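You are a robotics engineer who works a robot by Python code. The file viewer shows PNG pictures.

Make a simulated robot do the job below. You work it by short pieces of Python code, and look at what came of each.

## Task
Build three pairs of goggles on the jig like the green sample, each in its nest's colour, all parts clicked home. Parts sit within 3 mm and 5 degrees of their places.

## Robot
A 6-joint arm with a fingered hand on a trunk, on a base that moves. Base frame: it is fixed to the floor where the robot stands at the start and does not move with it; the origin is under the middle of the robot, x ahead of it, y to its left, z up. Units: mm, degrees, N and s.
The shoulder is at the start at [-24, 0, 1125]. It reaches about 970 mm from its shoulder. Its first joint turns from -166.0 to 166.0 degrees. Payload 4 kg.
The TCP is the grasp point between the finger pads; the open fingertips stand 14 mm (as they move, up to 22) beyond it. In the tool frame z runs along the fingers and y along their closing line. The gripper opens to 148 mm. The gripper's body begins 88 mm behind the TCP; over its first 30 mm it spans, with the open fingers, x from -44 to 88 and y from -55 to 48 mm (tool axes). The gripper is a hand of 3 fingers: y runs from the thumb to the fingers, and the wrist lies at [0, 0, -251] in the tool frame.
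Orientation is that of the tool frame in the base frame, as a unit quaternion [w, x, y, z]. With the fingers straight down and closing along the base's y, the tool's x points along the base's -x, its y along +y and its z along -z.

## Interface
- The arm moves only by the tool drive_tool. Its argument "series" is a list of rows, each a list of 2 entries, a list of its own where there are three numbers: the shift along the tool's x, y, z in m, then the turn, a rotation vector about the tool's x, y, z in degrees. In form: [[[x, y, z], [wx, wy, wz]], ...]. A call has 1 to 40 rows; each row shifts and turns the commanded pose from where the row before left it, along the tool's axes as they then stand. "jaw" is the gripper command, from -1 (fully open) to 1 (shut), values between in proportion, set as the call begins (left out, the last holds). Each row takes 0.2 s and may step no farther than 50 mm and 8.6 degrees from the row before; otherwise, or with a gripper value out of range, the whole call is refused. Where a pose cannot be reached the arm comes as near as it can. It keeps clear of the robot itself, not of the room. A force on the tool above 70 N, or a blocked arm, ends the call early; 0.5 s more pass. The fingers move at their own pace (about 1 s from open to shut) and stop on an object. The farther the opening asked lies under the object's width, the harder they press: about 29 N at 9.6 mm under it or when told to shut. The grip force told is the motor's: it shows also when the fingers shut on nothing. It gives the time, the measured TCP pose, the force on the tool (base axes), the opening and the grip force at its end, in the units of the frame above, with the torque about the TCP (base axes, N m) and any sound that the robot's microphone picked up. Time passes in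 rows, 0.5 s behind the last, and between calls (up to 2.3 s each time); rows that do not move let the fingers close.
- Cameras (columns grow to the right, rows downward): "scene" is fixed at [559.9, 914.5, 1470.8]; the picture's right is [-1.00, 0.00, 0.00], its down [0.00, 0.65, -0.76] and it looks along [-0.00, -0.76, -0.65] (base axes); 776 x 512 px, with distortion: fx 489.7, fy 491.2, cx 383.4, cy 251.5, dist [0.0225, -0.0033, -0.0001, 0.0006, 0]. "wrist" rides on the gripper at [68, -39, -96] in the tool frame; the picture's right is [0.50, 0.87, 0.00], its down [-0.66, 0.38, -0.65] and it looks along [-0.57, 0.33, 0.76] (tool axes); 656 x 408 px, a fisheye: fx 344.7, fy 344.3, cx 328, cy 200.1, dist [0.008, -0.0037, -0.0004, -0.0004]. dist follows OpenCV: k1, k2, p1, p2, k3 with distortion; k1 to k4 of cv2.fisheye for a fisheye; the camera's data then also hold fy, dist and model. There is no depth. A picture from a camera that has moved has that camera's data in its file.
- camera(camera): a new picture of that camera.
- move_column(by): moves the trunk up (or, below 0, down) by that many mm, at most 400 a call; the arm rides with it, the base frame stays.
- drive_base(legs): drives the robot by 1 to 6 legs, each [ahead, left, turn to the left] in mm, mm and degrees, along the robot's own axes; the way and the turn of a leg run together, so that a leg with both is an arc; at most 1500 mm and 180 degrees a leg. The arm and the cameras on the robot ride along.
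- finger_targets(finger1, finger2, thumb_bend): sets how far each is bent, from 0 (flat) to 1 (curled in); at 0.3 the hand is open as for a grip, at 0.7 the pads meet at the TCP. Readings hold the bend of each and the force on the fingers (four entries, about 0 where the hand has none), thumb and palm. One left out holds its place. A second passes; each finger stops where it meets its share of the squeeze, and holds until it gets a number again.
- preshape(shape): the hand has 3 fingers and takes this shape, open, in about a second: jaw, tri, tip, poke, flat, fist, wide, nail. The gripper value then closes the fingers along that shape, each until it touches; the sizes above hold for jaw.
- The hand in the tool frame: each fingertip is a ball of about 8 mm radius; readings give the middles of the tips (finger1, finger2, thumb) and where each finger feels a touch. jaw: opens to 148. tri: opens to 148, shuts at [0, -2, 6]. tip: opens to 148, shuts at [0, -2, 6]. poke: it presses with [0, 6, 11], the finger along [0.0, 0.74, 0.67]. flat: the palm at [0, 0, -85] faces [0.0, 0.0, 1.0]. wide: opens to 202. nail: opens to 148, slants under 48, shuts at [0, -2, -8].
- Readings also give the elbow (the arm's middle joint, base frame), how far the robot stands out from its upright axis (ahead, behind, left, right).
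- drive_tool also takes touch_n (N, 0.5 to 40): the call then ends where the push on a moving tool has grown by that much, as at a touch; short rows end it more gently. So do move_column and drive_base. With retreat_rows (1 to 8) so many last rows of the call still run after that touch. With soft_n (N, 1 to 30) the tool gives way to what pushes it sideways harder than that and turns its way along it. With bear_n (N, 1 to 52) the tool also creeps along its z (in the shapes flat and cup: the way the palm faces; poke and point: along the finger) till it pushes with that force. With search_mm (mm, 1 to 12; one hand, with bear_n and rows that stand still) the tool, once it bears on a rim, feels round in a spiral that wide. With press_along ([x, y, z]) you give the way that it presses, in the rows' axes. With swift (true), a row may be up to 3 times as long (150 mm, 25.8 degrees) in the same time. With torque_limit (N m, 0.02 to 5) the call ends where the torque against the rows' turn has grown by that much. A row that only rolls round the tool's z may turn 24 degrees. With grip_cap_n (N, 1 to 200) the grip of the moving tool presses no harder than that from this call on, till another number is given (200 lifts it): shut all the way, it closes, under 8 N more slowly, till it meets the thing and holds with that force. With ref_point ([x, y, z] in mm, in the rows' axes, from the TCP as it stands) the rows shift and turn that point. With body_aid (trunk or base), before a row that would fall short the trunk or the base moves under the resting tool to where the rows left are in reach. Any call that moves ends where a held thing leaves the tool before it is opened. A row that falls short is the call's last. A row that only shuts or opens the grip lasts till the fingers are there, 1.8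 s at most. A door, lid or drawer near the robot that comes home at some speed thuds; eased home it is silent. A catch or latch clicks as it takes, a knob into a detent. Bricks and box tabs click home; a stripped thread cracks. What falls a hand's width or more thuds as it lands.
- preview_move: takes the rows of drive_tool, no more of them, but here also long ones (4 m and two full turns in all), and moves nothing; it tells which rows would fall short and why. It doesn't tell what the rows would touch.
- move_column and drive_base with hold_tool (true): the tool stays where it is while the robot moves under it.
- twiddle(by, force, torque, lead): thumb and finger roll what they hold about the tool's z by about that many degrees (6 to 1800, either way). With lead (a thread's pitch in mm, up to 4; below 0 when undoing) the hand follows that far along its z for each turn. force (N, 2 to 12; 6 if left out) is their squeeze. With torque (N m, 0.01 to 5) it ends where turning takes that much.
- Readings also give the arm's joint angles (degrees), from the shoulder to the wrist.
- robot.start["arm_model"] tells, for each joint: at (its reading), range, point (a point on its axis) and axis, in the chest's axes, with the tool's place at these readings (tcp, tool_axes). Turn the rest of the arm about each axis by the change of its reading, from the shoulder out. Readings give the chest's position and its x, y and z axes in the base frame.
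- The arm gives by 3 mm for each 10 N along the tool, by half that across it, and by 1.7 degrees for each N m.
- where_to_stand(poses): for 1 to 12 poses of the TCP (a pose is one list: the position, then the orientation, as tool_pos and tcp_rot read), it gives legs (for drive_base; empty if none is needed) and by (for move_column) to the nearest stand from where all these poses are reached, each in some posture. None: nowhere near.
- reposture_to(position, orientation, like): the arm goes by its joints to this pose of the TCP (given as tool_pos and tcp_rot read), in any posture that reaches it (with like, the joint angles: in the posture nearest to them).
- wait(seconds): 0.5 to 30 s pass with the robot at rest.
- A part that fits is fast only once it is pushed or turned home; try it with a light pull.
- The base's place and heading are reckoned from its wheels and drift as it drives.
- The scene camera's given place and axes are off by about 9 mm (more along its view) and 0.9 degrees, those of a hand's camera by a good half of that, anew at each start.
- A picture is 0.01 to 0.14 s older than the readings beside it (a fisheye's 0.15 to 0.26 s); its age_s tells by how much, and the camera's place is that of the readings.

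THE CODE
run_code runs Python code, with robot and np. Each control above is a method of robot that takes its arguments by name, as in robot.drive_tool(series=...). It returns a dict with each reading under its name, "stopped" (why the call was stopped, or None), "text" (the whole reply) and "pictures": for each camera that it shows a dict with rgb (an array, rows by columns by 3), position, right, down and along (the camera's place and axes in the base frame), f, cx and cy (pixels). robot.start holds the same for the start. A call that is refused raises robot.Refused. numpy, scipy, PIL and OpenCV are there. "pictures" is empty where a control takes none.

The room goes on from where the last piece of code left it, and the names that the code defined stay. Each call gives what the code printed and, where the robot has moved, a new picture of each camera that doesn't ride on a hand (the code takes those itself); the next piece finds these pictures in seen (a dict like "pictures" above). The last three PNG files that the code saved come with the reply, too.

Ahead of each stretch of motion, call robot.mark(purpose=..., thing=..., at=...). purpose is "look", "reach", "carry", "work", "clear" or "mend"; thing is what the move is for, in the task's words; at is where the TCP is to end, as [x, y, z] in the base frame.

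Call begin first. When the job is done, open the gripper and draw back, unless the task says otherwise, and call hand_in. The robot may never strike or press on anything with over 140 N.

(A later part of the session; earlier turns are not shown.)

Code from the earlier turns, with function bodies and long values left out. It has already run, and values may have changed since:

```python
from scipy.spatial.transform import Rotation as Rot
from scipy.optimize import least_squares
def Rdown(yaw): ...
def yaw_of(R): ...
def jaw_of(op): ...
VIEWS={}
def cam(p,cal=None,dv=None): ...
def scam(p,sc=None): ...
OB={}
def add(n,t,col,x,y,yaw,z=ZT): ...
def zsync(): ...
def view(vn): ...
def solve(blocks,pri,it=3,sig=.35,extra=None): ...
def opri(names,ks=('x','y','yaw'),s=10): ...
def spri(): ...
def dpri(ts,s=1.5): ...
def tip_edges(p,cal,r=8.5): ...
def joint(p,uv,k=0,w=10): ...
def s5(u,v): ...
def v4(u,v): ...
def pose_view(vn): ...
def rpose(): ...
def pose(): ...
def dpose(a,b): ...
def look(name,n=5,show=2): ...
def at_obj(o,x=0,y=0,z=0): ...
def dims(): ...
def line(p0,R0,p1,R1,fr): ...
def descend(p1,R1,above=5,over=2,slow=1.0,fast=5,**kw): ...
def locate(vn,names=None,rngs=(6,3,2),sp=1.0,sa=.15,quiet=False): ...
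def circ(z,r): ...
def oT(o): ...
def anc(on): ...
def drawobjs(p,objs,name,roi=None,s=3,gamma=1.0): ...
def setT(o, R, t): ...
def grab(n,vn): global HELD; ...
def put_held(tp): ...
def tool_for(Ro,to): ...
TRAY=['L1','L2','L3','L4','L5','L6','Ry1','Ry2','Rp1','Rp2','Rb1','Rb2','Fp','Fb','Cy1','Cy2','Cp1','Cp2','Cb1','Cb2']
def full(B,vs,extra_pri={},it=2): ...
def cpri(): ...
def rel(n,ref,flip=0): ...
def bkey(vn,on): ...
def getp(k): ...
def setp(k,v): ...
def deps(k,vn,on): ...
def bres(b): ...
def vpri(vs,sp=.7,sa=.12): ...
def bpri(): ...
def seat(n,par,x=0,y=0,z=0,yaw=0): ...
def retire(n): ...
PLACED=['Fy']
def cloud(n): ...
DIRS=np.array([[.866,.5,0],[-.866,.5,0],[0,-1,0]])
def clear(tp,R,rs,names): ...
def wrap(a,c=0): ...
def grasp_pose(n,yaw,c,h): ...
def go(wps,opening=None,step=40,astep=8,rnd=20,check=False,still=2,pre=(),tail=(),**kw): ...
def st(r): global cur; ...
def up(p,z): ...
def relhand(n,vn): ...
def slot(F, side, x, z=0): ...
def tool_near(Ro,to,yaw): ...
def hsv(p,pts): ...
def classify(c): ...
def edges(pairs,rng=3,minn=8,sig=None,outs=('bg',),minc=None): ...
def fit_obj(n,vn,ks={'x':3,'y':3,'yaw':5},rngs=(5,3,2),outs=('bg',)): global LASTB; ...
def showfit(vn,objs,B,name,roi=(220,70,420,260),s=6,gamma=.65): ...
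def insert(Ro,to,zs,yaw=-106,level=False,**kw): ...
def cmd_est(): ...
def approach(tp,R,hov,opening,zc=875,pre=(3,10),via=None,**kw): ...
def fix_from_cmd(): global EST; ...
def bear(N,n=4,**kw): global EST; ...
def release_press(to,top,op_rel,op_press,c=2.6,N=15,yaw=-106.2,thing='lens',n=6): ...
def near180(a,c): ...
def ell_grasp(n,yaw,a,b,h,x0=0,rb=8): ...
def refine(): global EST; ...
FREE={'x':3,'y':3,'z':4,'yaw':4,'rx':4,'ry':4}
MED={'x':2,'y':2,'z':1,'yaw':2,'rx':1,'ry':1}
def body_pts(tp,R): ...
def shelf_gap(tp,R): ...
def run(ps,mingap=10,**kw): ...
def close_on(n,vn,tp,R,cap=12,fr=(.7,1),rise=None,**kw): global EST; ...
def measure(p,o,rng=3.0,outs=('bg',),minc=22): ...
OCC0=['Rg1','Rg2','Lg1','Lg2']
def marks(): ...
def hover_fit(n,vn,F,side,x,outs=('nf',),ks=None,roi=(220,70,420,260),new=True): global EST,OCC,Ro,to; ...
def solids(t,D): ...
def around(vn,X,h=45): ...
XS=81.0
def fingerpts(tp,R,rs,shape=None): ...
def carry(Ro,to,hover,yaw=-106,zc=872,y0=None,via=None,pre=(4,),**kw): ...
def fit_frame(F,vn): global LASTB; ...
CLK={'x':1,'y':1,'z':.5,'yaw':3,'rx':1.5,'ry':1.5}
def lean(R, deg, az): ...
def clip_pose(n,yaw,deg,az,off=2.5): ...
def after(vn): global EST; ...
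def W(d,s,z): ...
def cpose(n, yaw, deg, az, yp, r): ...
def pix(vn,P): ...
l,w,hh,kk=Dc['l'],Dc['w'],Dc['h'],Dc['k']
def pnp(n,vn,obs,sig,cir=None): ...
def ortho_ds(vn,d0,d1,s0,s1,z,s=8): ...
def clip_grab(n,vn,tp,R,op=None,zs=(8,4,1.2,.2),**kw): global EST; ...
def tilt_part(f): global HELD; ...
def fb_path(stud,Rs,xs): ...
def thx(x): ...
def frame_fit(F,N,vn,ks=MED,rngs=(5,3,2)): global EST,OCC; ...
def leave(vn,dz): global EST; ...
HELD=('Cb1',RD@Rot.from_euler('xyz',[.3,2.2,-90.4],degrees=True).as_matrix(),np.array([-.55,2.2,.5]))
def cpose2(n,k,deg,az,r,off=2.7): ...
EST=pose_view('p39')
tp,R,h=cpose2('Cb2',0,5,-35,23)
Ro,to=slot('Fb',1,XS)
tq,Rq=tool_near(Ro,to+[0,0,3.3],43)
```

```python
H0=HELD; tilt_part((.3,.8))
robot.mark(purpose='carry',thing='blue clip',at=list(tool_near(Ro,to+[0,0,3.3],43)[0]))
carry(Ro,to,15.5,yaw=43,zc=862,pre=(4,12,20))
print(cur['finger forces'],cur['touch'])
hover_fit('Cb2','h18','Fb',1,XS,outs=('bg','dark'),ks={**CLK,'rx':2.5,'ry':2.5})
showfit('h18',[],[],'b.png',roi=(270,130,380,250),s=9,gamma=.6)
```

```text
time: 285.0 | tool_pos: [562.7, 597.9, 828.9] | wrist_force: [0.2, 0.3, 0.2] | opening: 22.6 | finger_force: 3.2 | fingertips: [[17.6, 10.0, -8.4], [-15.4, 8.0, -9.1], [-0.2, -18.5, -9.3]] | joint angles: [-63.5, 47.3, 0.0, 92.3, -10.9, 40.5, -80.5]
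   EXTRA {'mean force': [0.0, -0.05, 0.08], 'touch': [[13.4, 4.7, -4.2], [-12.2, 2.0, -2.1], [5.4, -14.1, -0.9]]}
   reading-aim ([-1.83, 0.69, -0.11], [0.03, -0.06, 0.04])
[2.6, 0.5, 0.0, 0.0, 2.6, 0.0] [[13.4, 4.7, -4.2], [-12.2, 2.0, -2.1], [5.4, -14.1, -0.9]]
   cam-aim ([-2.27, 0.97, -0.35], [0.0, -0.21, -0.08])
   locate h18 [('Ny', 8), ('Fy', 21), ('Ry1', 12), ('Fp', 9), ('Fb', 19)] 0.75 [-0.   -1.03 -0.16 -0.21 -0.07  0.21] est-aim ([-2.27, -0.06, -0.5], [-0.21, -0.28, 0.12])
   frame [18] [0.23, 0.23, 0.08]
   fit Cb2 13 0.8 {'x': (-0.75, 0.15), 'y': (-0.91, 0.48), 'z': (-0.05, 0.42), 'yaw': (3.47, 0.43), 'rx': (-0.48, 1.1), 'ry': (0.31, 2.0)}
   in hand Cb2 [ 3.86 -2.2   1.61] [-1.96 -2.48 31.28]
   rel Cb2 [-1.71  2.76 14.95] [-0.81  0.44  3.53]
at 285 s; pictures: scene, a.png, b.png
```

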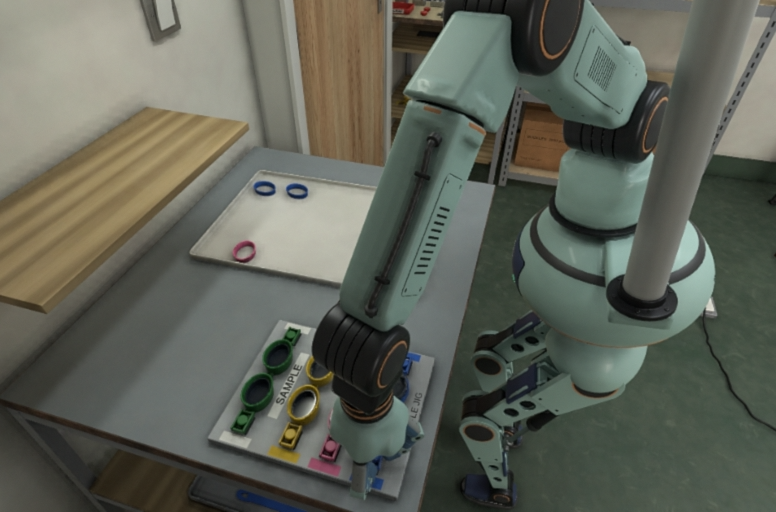

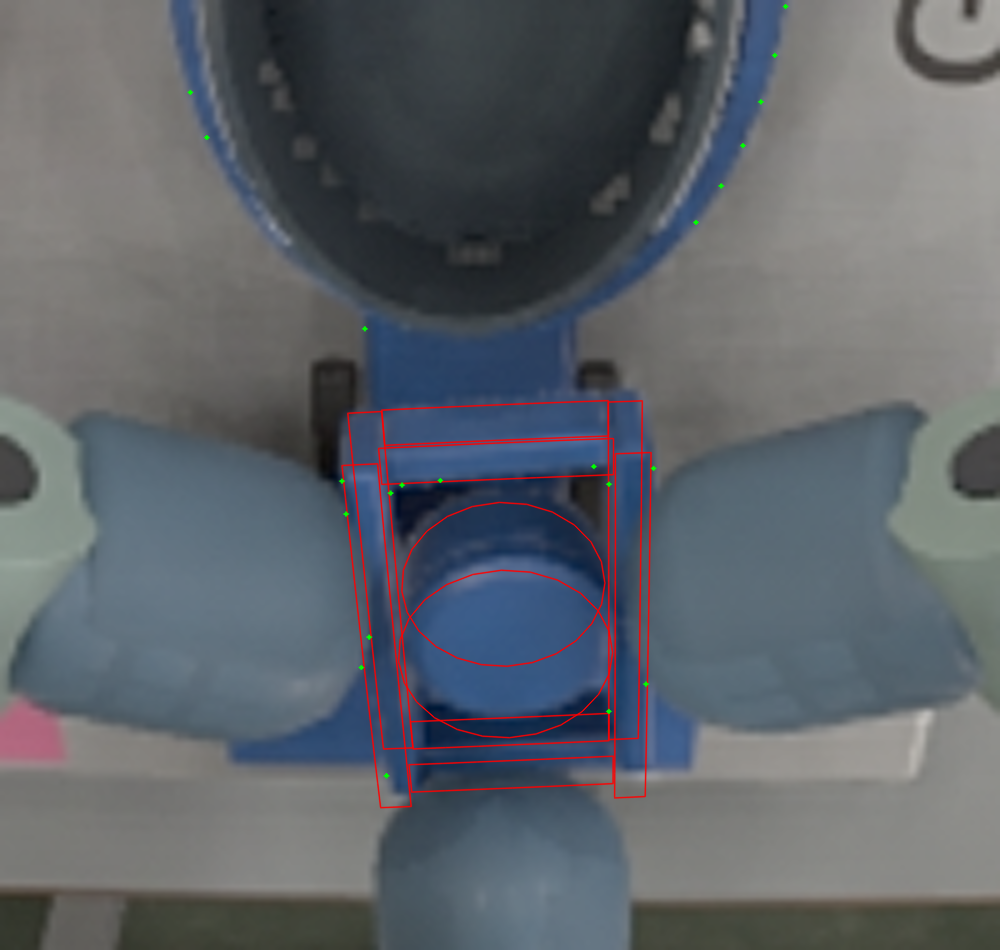

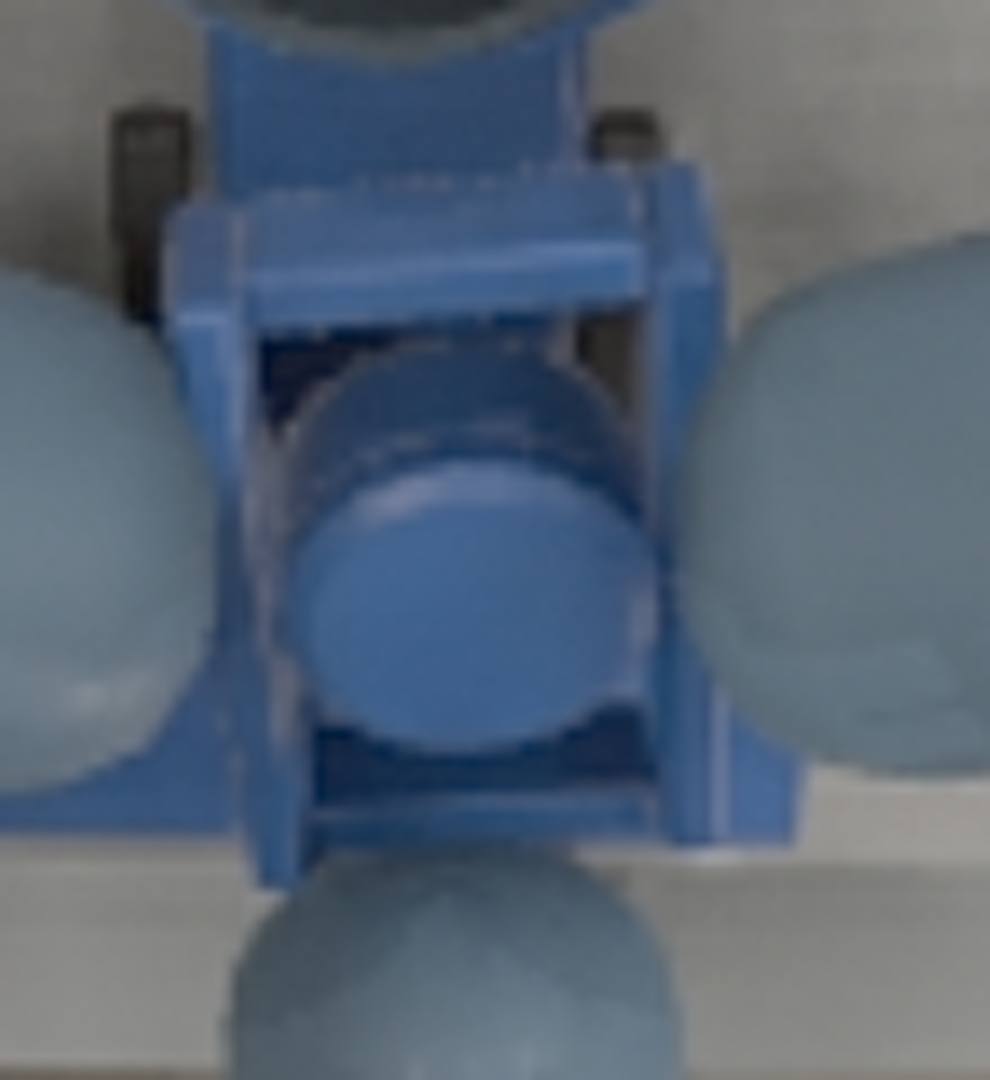

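```python
def pnp2(n,vn,M,obs,sig,kn=None):
    R0,t0=oT(OB[n]); M=np.array(M,float)
    def f(x):
        R=R0@Rot.from_rotvec(np.radians(x[3:])).as_matrix(); t=t0+R0@x[:3]
        e=(pix(vn,M@R.T+t)-obs).ravel()/.5
        if kn is not None: e=np.r_[e,(pix(vn,t+R@[0,0,8.2])[0]-kn)/.7]
        return np.r_[e,x/np.array(sig)]
    s=least_squares(f,np.zeros(6)); x=s.x; print(x.round(2),s.fun[:-6].round(1))
    setT(OB[n],R0@Rot.from_rotvec(np.radians(x[3:])).as_matrix(),t0+R0@x[:3])
R_,t_=oT(OB['Cb2']); print(pix('h18',np.array([[-l,w,0],[-l,-w,0],[l,w,hh]])@R_.T+t_).round(1))
M=[[-l,-w,0],[-l,-w,hh],[-l,-w+kk,hh],[-l,w,0],[-l,w,hh],[-l,w-kk,hh],[l,-w,hh],[l,-w+kk,hh],[l,w-kk,hh],[l,w,hh]]
obs=np.array([[168,207],[170,318],[240,315],[697,163],[722,262],[657,265],[255,888],[298,888],[668,845],[718,845]])/9+[270,130]-.44
pnp2('Cb2','h18',M,obs,[2,2,1,5,6,6],kn=np.array([470,605])/9+[270,130]-.44); grab('Cb2','h18'); rel('Cb2',(Ro,to))
showfit('h18',['Cb2','Nb','Tb'],[],'a.png',roi=(270,130,380,250),s=9,gamma=.6)
showfit('h18',['Nb','Tb','Np','Tp','Ny','Ty','Fb','L6','Cp2','Cy2','L2','Ry1'],[],'b.png',roi=(0,0,656,300),s=2)
```

```text
[[348.  149.7]
 [289.1 152.1]
 [348.5 228.8]]
[-0.36 -0.09 -1.25 -4.09  4.35  0.95] [-0.2  0.6  0.2 -0.6 -1.1 -1.4 -0.3 -0.7  0.4  0.1  0.7  0.7 -0.8  0.5
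  1.7 -0.8 -0.7  0.5  0.1 -0.8  0.2  2.8]
   in hand Cb2 [ 4.06 -2.47  2.87] [-6.05  1.93 31.92]
   rel Cb2 [-2.08  2.63 13.7 ] [-4.86  4.83  4.26]
at 285 s; pictures: a.png, b.png
```

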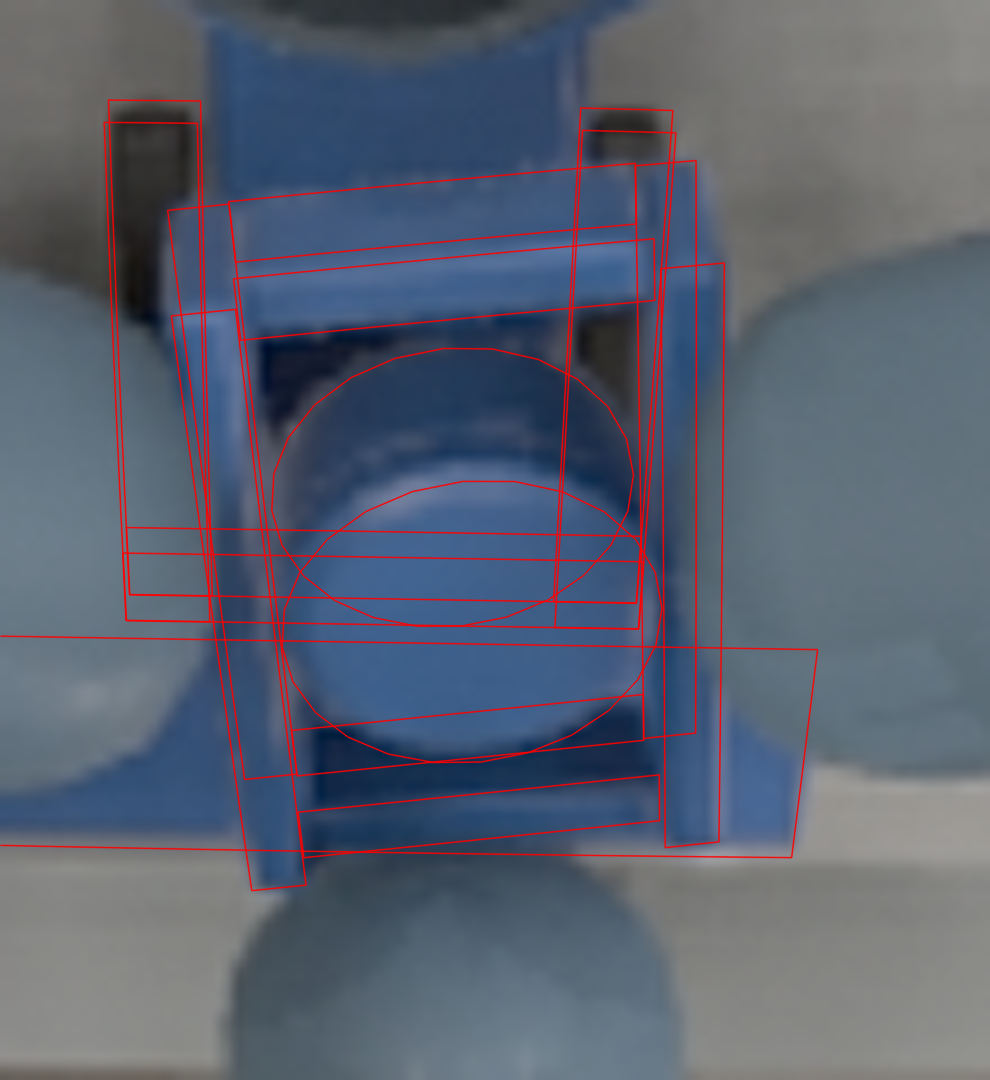

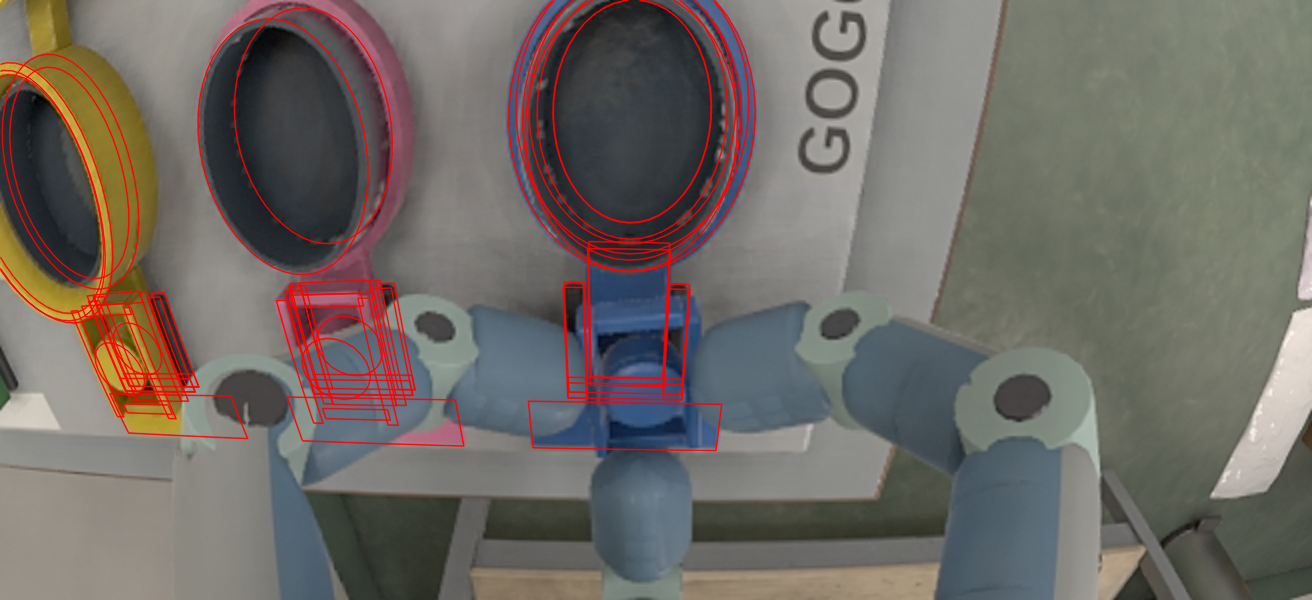

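```python
tilt_part((.75,.8)); HELD=(HELD[0],HELD[1],HELD[2]+[0,0,-.3])
tq,Rq=tool_near(Ro,to+[0,0,3.3],43); print(clear(tq,Rq,20,['L2','L6','Cp2']))
robot.mark(purpose='work',thing='blue clip',at=list(tq))
insert(Ro,to,(13,12,10.7,9.2,7.8,6.6,5.4,4.2,3.0,1.9,1.2,1.2,1.2),yaw=43,level=True,touch_n=7)
print(cur['finger forces'],cur['touch'])
look('i19',show=0); put_held(pose_view('i19')); OCC=OCC0+PLACED+['Cb2']; locate('i19',marks()); put_held(pose_view('i19')); rel('Cb2',(Ro,to))
showfit('i19',['Cb2','Nb'],[],'a.png',roi=(270,130,380,250),s=9,gamma=.6)
```

```text
[(13.3, 'L6'), (38.4, 'L6'), (7.0, 'Cp2')]
time: 287.7 | tool_pos: [567.5, 598.5, 819.6] | wrist_force: [1.3, 0.2, 5.1] | opening: 22.4 | finger_force: 5.2 | fingertips: [[17.6, 10.0, -8.4], [-15.4, 8.0, -9.1], [-0.2, -18.5, -9.3]] | joint angles: [-60.7, 47.5, 0.0, 93.8, -2.9, 35.7, -85.3]
   EXTRA {'mean force': [1.23, 0.16, 4.58], 'touch': [[13.6, 5.0, -2.5], [-10.9, 2.9, -1.9], [5.0, -14.0, -1.6]], 'heard': 'snap'}
   reading-aim ([1.7, 0.44, 3.53], [0.31, -0.05, -0.01])
[5.4, 2.3, 0.0, 0.0, 6.6, 0.0] [[13.6, 5.0, -2.5], [-10.9, 2.9, -1.9], [5.0, -14.0, -1.6]]
   cam-aim ([2.47, 0.85, 2.99], [0.24, 0.06, 0.0])
   locate i19 [('Tp', 12), ('Fy', 16), ('Fp', 14), ('Fb', 19)] 0.52 [-1.89 -1.11 -0.39 -0.47 -0.07 -0.16] est-aim ([0.58, -0.27, 2.59], [-0.23, -0.01, -0.15])
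   rel Cb2 [-0.1  -0.63  3.81] [-0.08  0.22 -0.15]
at 288 s; pictures: scene, a.png
```

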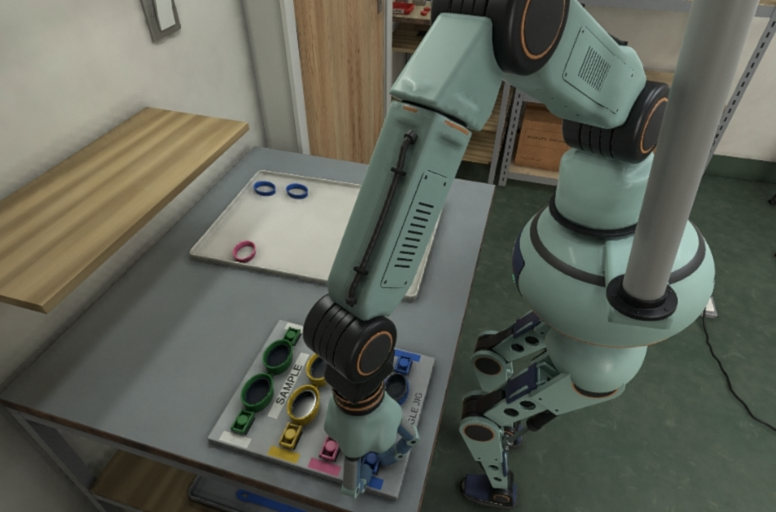

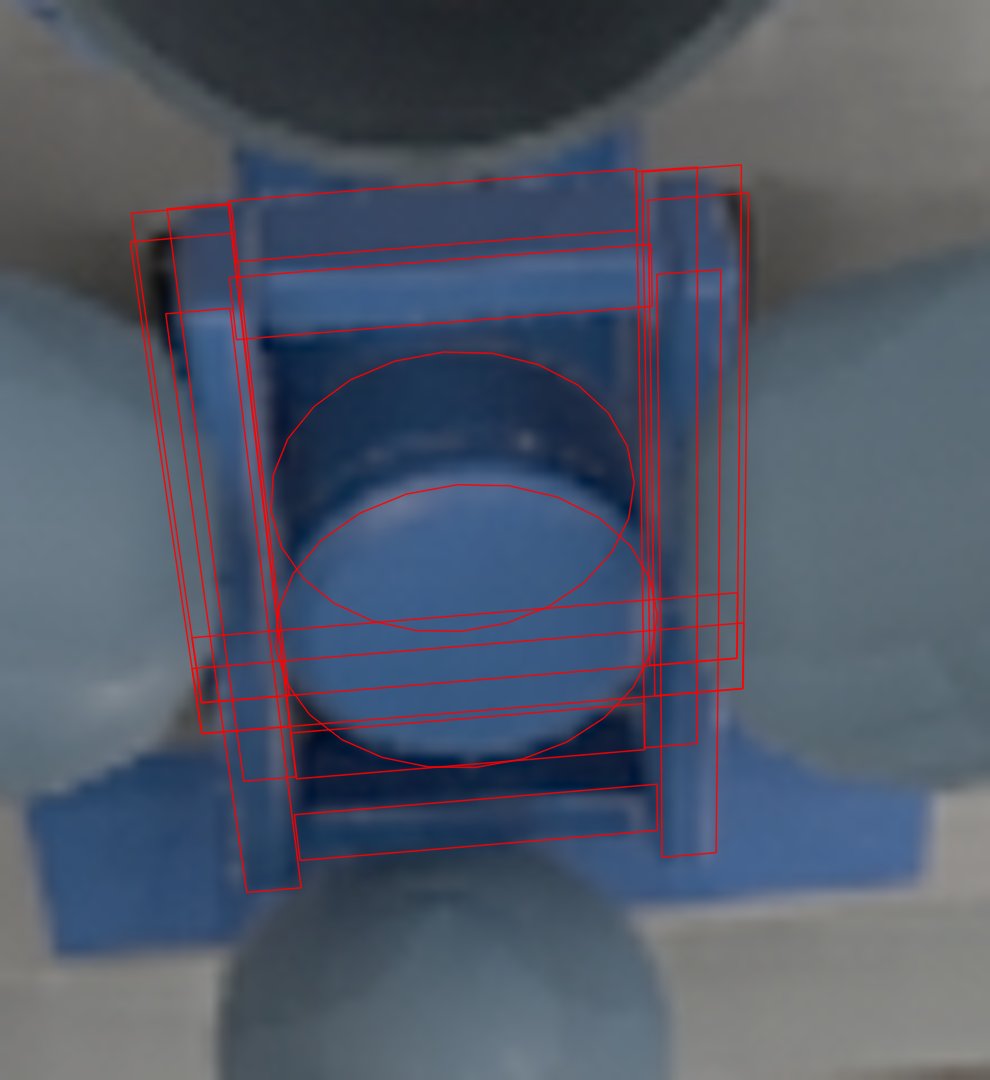

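```python
seat('Cb2','Fb',XS,0,3.5,0); PLACED.append('Cb2')
leave('i19',1.6); p0,R0=EST
robot.mark(purpose='clear',thing='blue clip',at=list(p0+[0,0,19]))
run([(p0+[0,0,z],R0) for z in (1.8,7,19)],jaw=jaw_of(31))
tp,R,r=ell_grasp('Rp1',OB['Rp1']['yaw']+120,28.4,21.4,1.5); print(r)
robot.mark(purpose='reach',thing='pink ring',at=list(tp))
p0,R0=EST
go([(up(p0,866),R0),(up(tp,860),R),(tp+[0,0,23],R)],opening=56,pre=(9,),tail=(-4,-5))
OCC=[]; look('p41',show=2); locate('p41',TRAY); EST=pose_view('p41'); fit_obj('Rp1','p41'); showfit('p41',['Rp1'],LASTB,'a.png',roi=(150,20,520,300),s=3)
```

```text
time: 288.7 | tool_pos: [566.0, 597.7, 834.8] | wrist_force: [-0.1, 0.4, 0.1] | opening: 29.8 | finger_force: 0.2 | fingertips: [[20.0, 12.6, -8.1], [-20.3, 10.6, -8.7], [0.0, -23.0, -7.9]] | joint angles: [-60.8, 45.6, 0.0, 94.4, -2.8, 37.0, -85.3]
   reading-aim ([-0.38, -0.09, -1.26], [0.5, 0.07, 0.15])
32.198838578994796
time: 292.6 | tool_pos: [571.3, 145.4, 823.7] | wrist_force: [-0.2, -0.3, 0.0] | opening: 53.9 | finger_force: 0.0 | fingertips: [[31.0, 18.1, -4.0], [-31.1, 18.1, -4.3], [0.0, -35.9, -4.2]] | joint angles: [-7.5, 29.7, 0.0, 128.4, -2.8, 14.7, -137.3]
   EXTRA {'mean force': [0.02, -0.37, -0.35]}
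   reading-aim ([4.13, 0.3, -5.59], [0.28, 0.23, 0.16])
   cam-aim ([1.69, -1.26, -4.57], [0.31, 0.19, 0.19])
   locate p41 [('Rp1', 70), ('Rp2', 42)] 0.25 [ 0.84  0.41 -0.23 -0.16  0.09 -0.08] est-aim ([2.53, -0.85, -4.81], [0.15, 0.28, 0.11])
   fit Rp1 67 0.31 {'x': (-0.0, 0.04), 'y': (-0.01, 0.05), 'yaw': (0.17, 0.35)}
at 293 s; pictures: scene, p41.png, a.png
```

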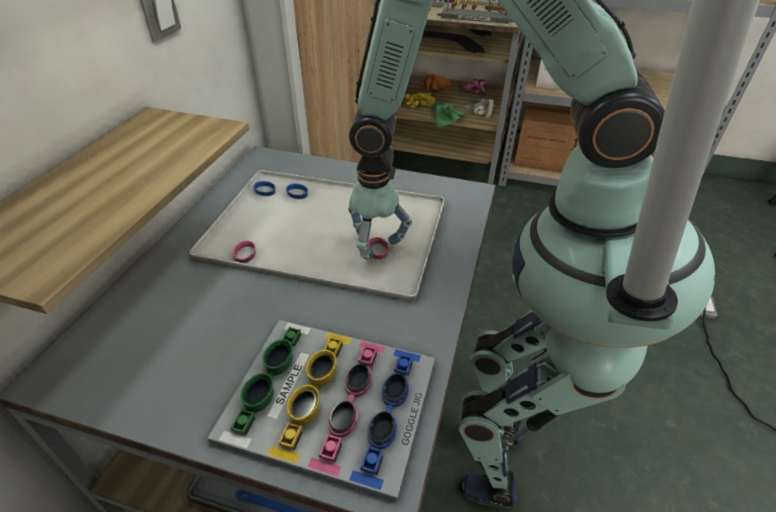

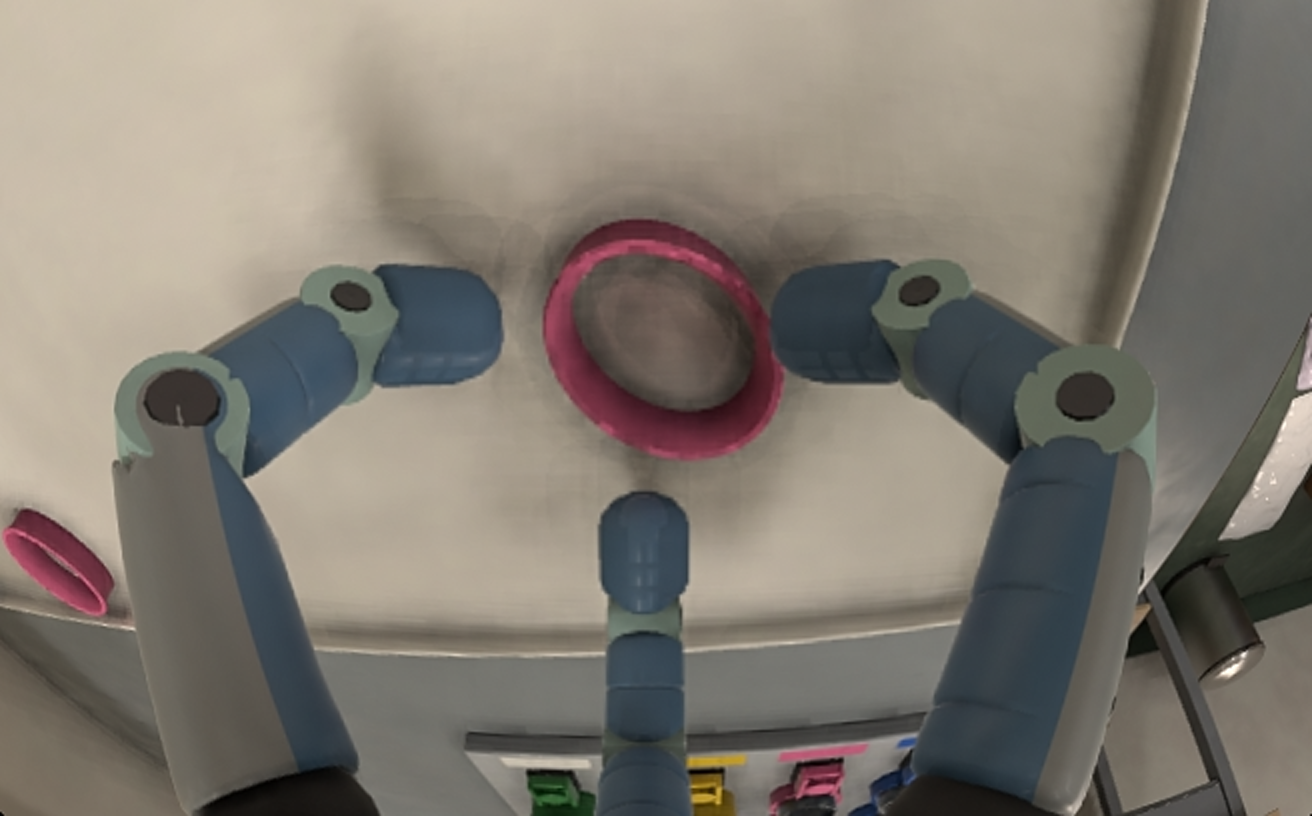

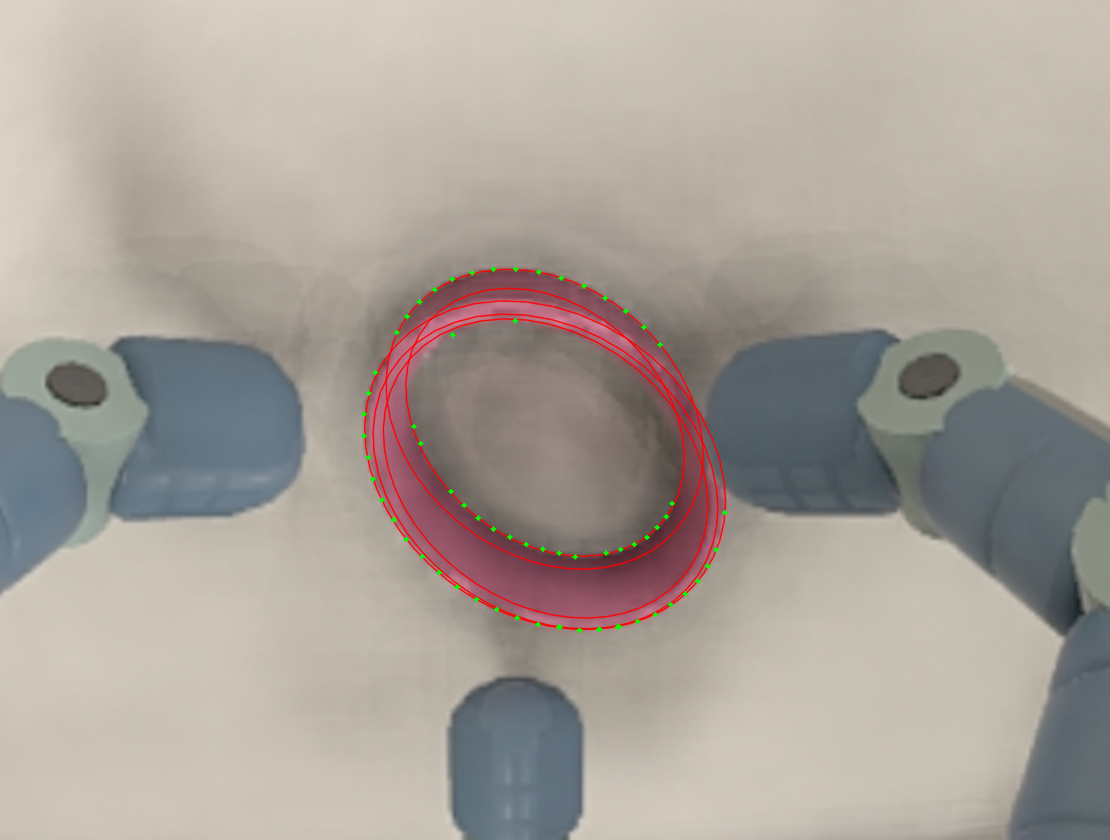

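```python
def ring_close(n,vn,tp,R,zs=(7,3,.5,0),cap=10,**kw):
    global EST
    r=run([(tp+[0,0,z],R) for z in zs],touch_n=4,**kw); assert not r['stopped']
    run([EST,EST],jaw=1,grip_cap_n=cap,**kw); print(cur['finger forces'],cur['touch'])
    look(vn,show=0)
    try: locate(vn,[m for m in TRAY if m!=n])
    except Exception as e: print('locate failed',e)
    retire(n); setT(OB[n],*oT(OB[n])); fit_obj(n,vn,{**FREE,'z':1.5,'rx':2,'ry':2},rngs=(8,5,3,2)); grab(n,vn); EST=pose_view(vn); showfit(vn,[n],LASTB,'b.png',roi=(210,70,430,270),s=4)
tp,R,r=ell_grasp('Rp1',OB['Rp1']['yaw']+120,28.6,21.5,1.5)
ring_close('Rp1','p42',tp,R)
for side in (-1,1):
    Ro,to=slot('Fp',side,34); tq,Rq=tool_near(Ro,to+[0,0,7.6],13); print(side,yaw_of(Rq),clear(tq,Rq,30,['Ry1','Ry2','L1','L6','Cp1','Cp2']+(['L2'] if side<0 else ['L5'])))
```

```text
time: 293.8 | tool_pos: [567.6, 146.3, 812.9] | wrist_force: [0.5, -0.3, 0.8] | opening: 53.9 | finger_force: 0.0 | fingertips: [[31.0, 18.1, -4.0], [-31.1, 18.1, -4.3], [0.0, -35.9, -4.2]] | joint angles: [-7.6, 31.3, 0.0, 128.9, -3.1, 12.1, -136.9]
   reading-aim ([0.4, 1.19, 1.61], [0.33, -0.24, -0.01])
time: 294.9 | tool_pos: [567.3, 147.0, 812.9] | wrist_force: [-0.7, 0.4, 1.8] | opening: 45.1 | finger_force: 5.1 | fingertips: [[25.4, 14.9, -8.7], [-23.6, 13.1, -8.5], [0.6, -32.5, -5.8]] | joint angles: [-7.6, 31.2, 0.0, 128.9, -3.3, 12.2, -136.7]
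   EXTRA {'mean force': [-0.23, 0.06, 0.44], 'touch': [[20.8, 10.5, -3.7], [-17.9, 13.9, -2.6], [2.3, -27.1, -2.7]]}
   reading-aim ([0.1, 1.89, 1.61], [0.33, -0.24, -0.01])
[3.7, 2.7, 0.0, 0.0, 2.3, 0.0] [[20.8, 10.5, -3.7], [-17.9, 13.9, -2.6], [2.3, -27.1, -2.7]]
   cam-aim ([-0.48, 0.21, 0.83], [0.2, -0.14, -0.04])
   locate p42 [('Rp2', 39)] 0.24 [ 0.29  0.19  0.63 -0.03 -0.04  0.02] est-aim ([-0.19, 0.39, 1.46], [0.17, -0.18, -0.02])
   fit Rp1 57 0.31 {'x': (0.42, 0.09), 'y': (-1.83, 0.18), 'z': (0.34, 0.24), 'yaw': (0.44, 0.62), 'rx': (-0.65, 0.44), 'ry': (-0.07, 0.29)}
   in hand Rp1 [ 3.48 -0.67  8.6 ] [  -0.87   -0.2  -119.54]
-1 13.12933995948876 [(5.0, 'L1'), (11.7, 'Ry1'), (7.3, 'Cp1')]
1 13.12933995948876 [(5.0, 'L6'), (6.3, 'Cp2'), (13.3, 'Ry2')]
at 295 s; pictures: scene, b.png
```

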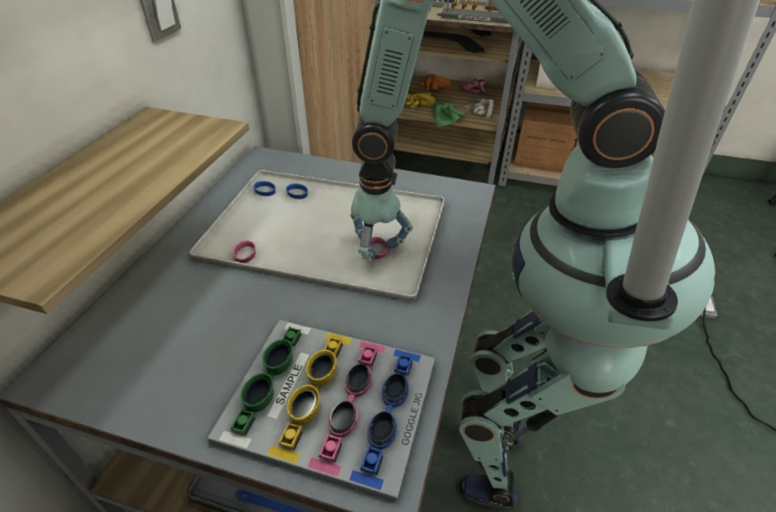

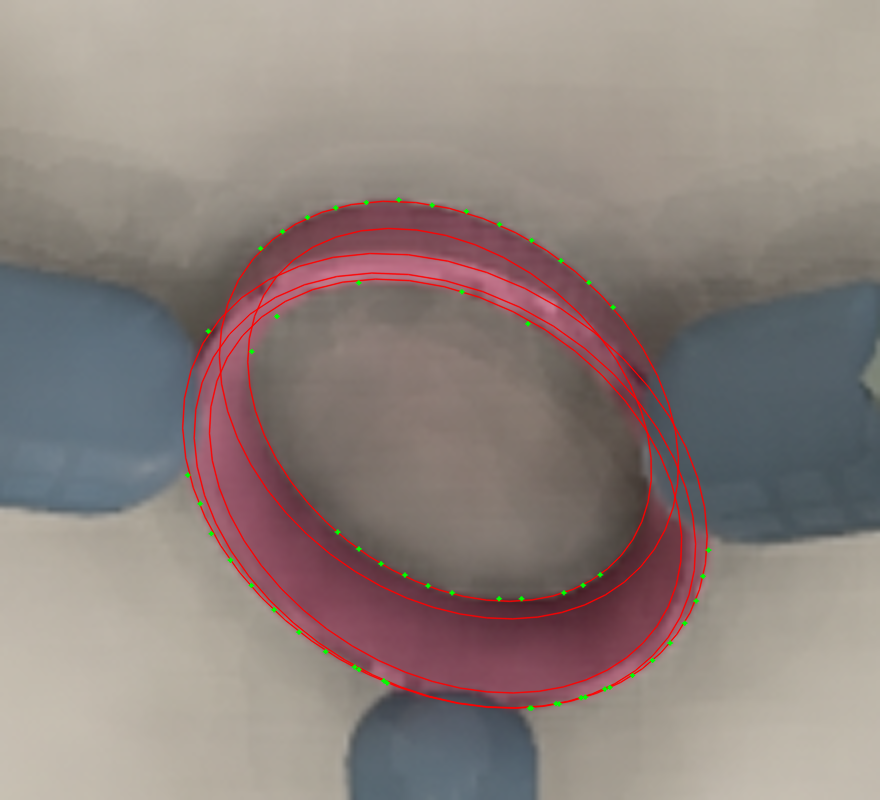

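```python
r=robot.camera(camera='wrist'); print({k:r.get(k) for k in ('time','opening','finger_force','finger forces','fingertips','touch','wrist_force')}); print(r['text'][:300])
look('p42b',show=0); print(np.abs(VIEWS['p42b']['rgb']-VIEWS['p42']['rgb']).mean()); showfit('p42b',['Rp1'],[],'a.png',roi=(150,60,520,300),s=3)
```

```text
{'time': None, 'opening': None, 'finger_force': None, 'finger forces': None, 'fingertips': None, 'touch': None, 'wrist_force': None}
taken
   cam-aim ([-0.29, -0.19, -0.63], [0.03, 0.04, -0.02])
5.9008665
at 295 s; pictures: a.png
```

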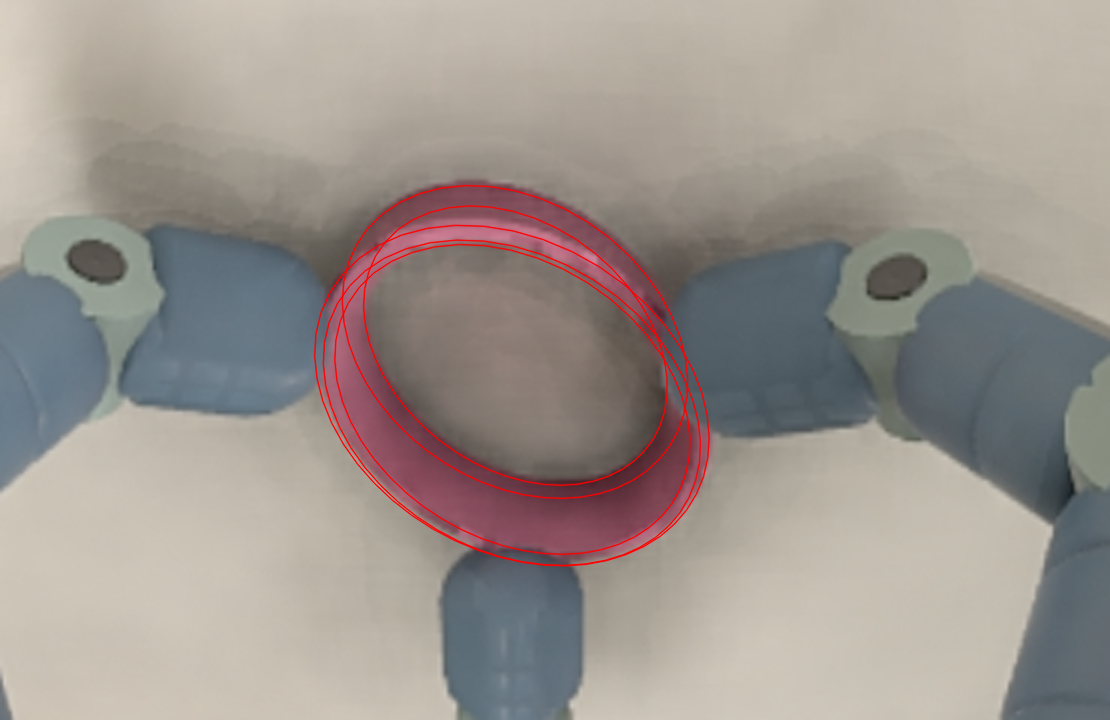

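```python
Ro,to=slot('Fp',-1,34)
robot.mark(purpose='carry',thing='pink ring',at=list(tool_near(Ro,to+[0,0,7.6],13)[0]))
p0,R0=EST
run([(p0+[0,0,z],R0) for z in (3,8,12)]); print(cur['finger forces'],cur.get('touch'))
ok=40<cur['opening']<48 and cur['finger_force']>7 and cur.get('touch') and all(t is not None for t in cur['touch'])
if ok:
    carry(Ro,to,22,yaw=13,zc=876,pre=(8,))
    print(cur['finger forces'],cur['touch'])
    hover_fit('Rp1','h19','Fp',-1,34,outs=('bg','dark'),ks={**MED,'rx':2,'ry':2})
```

```text
time: 296.0 | tool_pos: [568.6, 146.8, 825.9] | wrist_force: [0.1, 0.2, -0.8] | opening: 44.5 | finger_force: 10.0 | fingertips: [[24.5, 13.5, -8.2], [-22.9, 13.2, -8.1], [0.1, -30.6, -6.7]] | joint angles: [-7.9, 29.5, 0.0, 129.1, -2.9, 13.7, -136.8]
   EXTRA {'touch': [[22.5, 10.0, -1.3], [-17.0, 14.8, -1.1], [3.0, -25.8, -2.2]]}
   reading-aim ([1.6, 1.3, 1.15], [0.17, -0.06, 0.01])
[9.8, 7.5, 0.0, 0.0, 6.2, 0.0] [[22.5, 10.0, -1.3], [-17.0, 14.8, -1.1], [3.0, -25.8, -2.2]]
time: 299.3 | tool_pos: [591.9, 468.5, 843.5] | wrist_force: [0.0, -0.4, 0.4] | opening: 40.6 | finger_force: 10.3 | fingertips: [[24.5, 13.5, -8.2], [-22.6, 12.8, -8.9], [0.1, -30.6, -6.7]] | joint angles: [-50.6, 36.6, 0.0, 110.2, -13.0, 28.3, -58.2]
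   EXTRA {'mean force': [-0.24, -0.25, -0.12], 'touch': [[22.0, 10.4, -1.5], [-16.7, 14.4, -1.7], [2.5, -26.3, -1.9]]}
   reading-aim ([-0.34, 0.63, 0.67], [0.23, 0.33, 0.2])
[12.1, 9.6, 0.1, 0.0, 5.1, 0.0] [[22.0, 10.4, -1.5], [-16.7, 14.4, -1.7], [2.5, -26.3, -1.9]]
   cam-aim ([-2.33, 1.21, 2.37], [0.13, 0.26, 0.34])
   locate h19 [('Ny', 17), ('Np', 12), ('Nb', 11), ('Ty', 30), ('Tp', 25), ('Fg', 24), ('Rg1', 31), ('Rg2', 12), ('Ry1', 25), ('Ry2', 23), ('Fp', 14), ('Fb', 23)] 0.6 [ 0.41 -0.6  -2.1   0.04 -0.07 -0.04] est-aim ([-1.92, 0.61, 0.27], [0.16, 0.19, 0.3])
   frame [16] [-0.24, 0.44, -0.04]
   fit Rp1 56 0.55 {'x': (0.17, 0.17), 'y': (-0.26, 0.14), 'z': (-0.07, 0.24), 'yaw': (-1.44, 0.63), 'rx': (0.83, 0.41), 'ry': (1.59, 0.3)}
   in hand Rp1 [ 3.37 -0.96  8.67] [-3.0000e-02  1.3800e+00 -1.2099e+02]
   rel Rp1 [ 0.4   1.71 22.21] [ 0.61  1.7  -1.02]
at 299 s; pictures: scene, a.png
```

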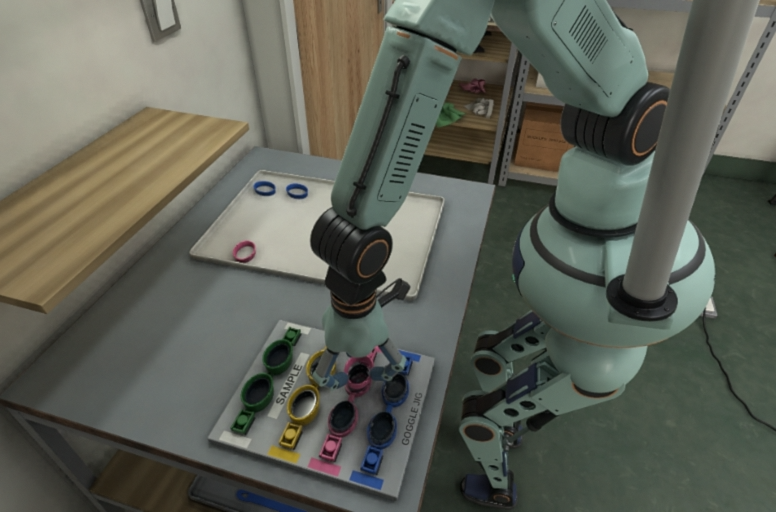

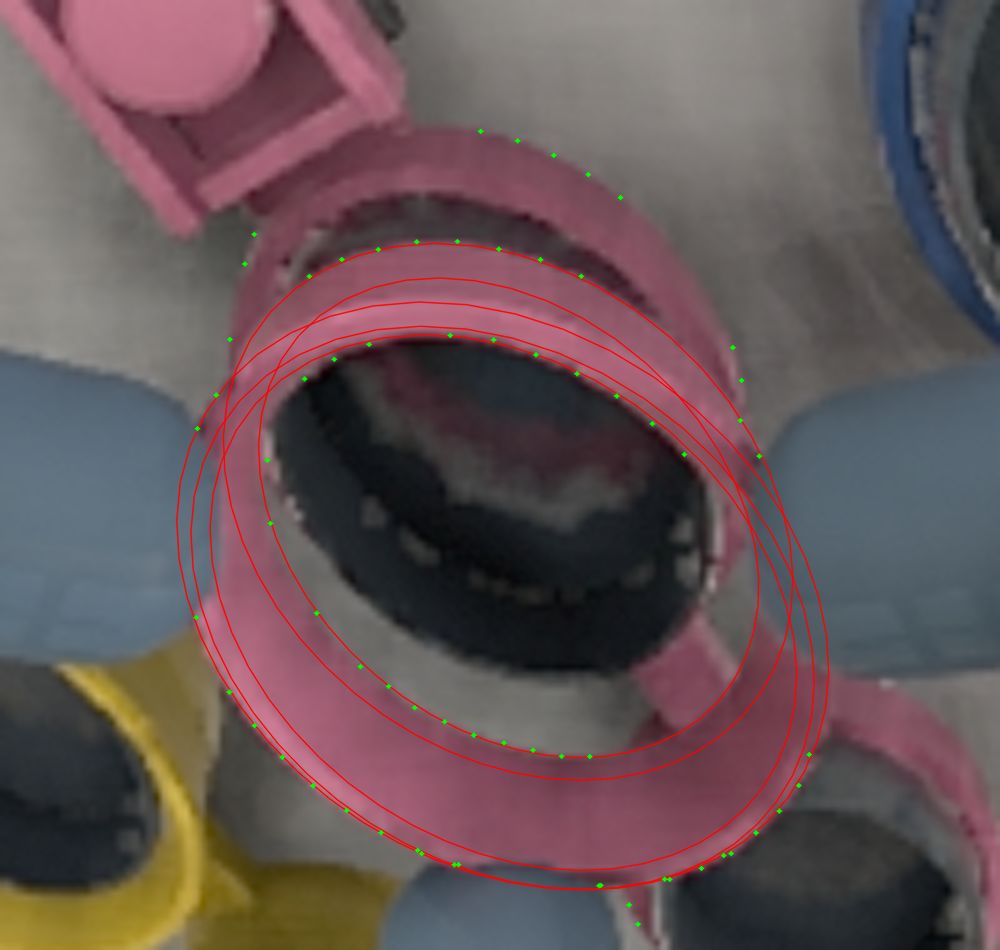

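```python
def ring_in(n,vn,yaw,zs=(19.5,17.3,15.7,14.2,12.8,11.3,10,8.8,7.6,6.3,6.3,6.3),thing='pink ring'):
    global OCC
    robot.mark(purpose='work',thing=thing,at=list(tool_near(Ro,to+[0,0,7.6],yaw)[0]))
    insert(Ro,to,zs,yaw=yaw,level=True,touch_n=9)
    print(cur['finger forces'],cur['touch'])
    look(vn,show=0); put_held(pose_view(vn)); OCC=OCC0+PLACED+[n]; locate(vn,marks()); put_held(pose_view(vn))
    fit_obj(n,vn,{**MED,'rx':2,'ry':2},rngs=(4,3,2),outs=('bg','dark')); rel(n,(Ro,to)); showfit(vn,[n],LASTB,'a.png',roi=(210,70,430,270),s=4)
tilt_part((.6,.6)); to=to+Ro@[.15,-.1,0]
ring_in('Rp1','i20',13)
```

```text
time: 302.0 | tool_pos: [593.7, 467.9, 832.9] | wrist_force: [1.0, -0.1, 1.9] | opening: 41.3 | finger_force: 10.4 | fingertips: [[24.5, 15.0, -9.7], [-22.9, 13.8, -10.2], [0.4, -30.9, -6.6]] | joint angles: [-50.3, 38.5, 0.0, 108.8, -13.1, 28.7, -59.0]
   STOPPED stopped in row 11: the force on the tool changed by as much as was asked; the commanded pose now lies on the row's line, as far along as the tool got
   EXTRA {'touch': [[22.2, 10.0, -3.5], [-17.4, 13.4, -4.0], [2.9, -25.8, -2.1]]}
   reading-aim ([1.61, -0.03, 5.79], [0.31, -0.06, -0.58])
[12.9, 11.1, 0.0, 0.0, 3.7, 0.0] [[22.2, 10.0, -3.5], [-17.4, 13.4, -4.0], [2.9, -25.8, -2.1]]
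   cam-aim ([0.55, 0.54, 0.22], [0.08, -0.17, 0.03])
   locate i20 [('Ny', 18), ('Np', 15), ('Nb', 19), ('Ty', 30), ('Tp', 27), ('Fg', 27), ('Rg1', 30), ('Ry1', 21), ('Ry2', 28), ('Fp', 16), ('Fb', 16)] 0.54 [-1.34 -0.77 -1.26 -0.07 -0.1   0.08] est-aim ([-0.79, -0.23, -1.04], [0.01, -0.28, 0.11])
   fit Rp1 59 0.73 {'x': (0.33, 0.25), 'y': (1.04, 0.21), 'z': (0.0, 0.36), 'yaw': (0.7, 0.78), 'rx': (-0.02, 0.46), 'ry': (2.74, 0.33)}
   rel Rp1 [ 1.16 -0.89 11.02] [0.2  3.15 0.24]
at 302 s; pictures: scene, a.png
```

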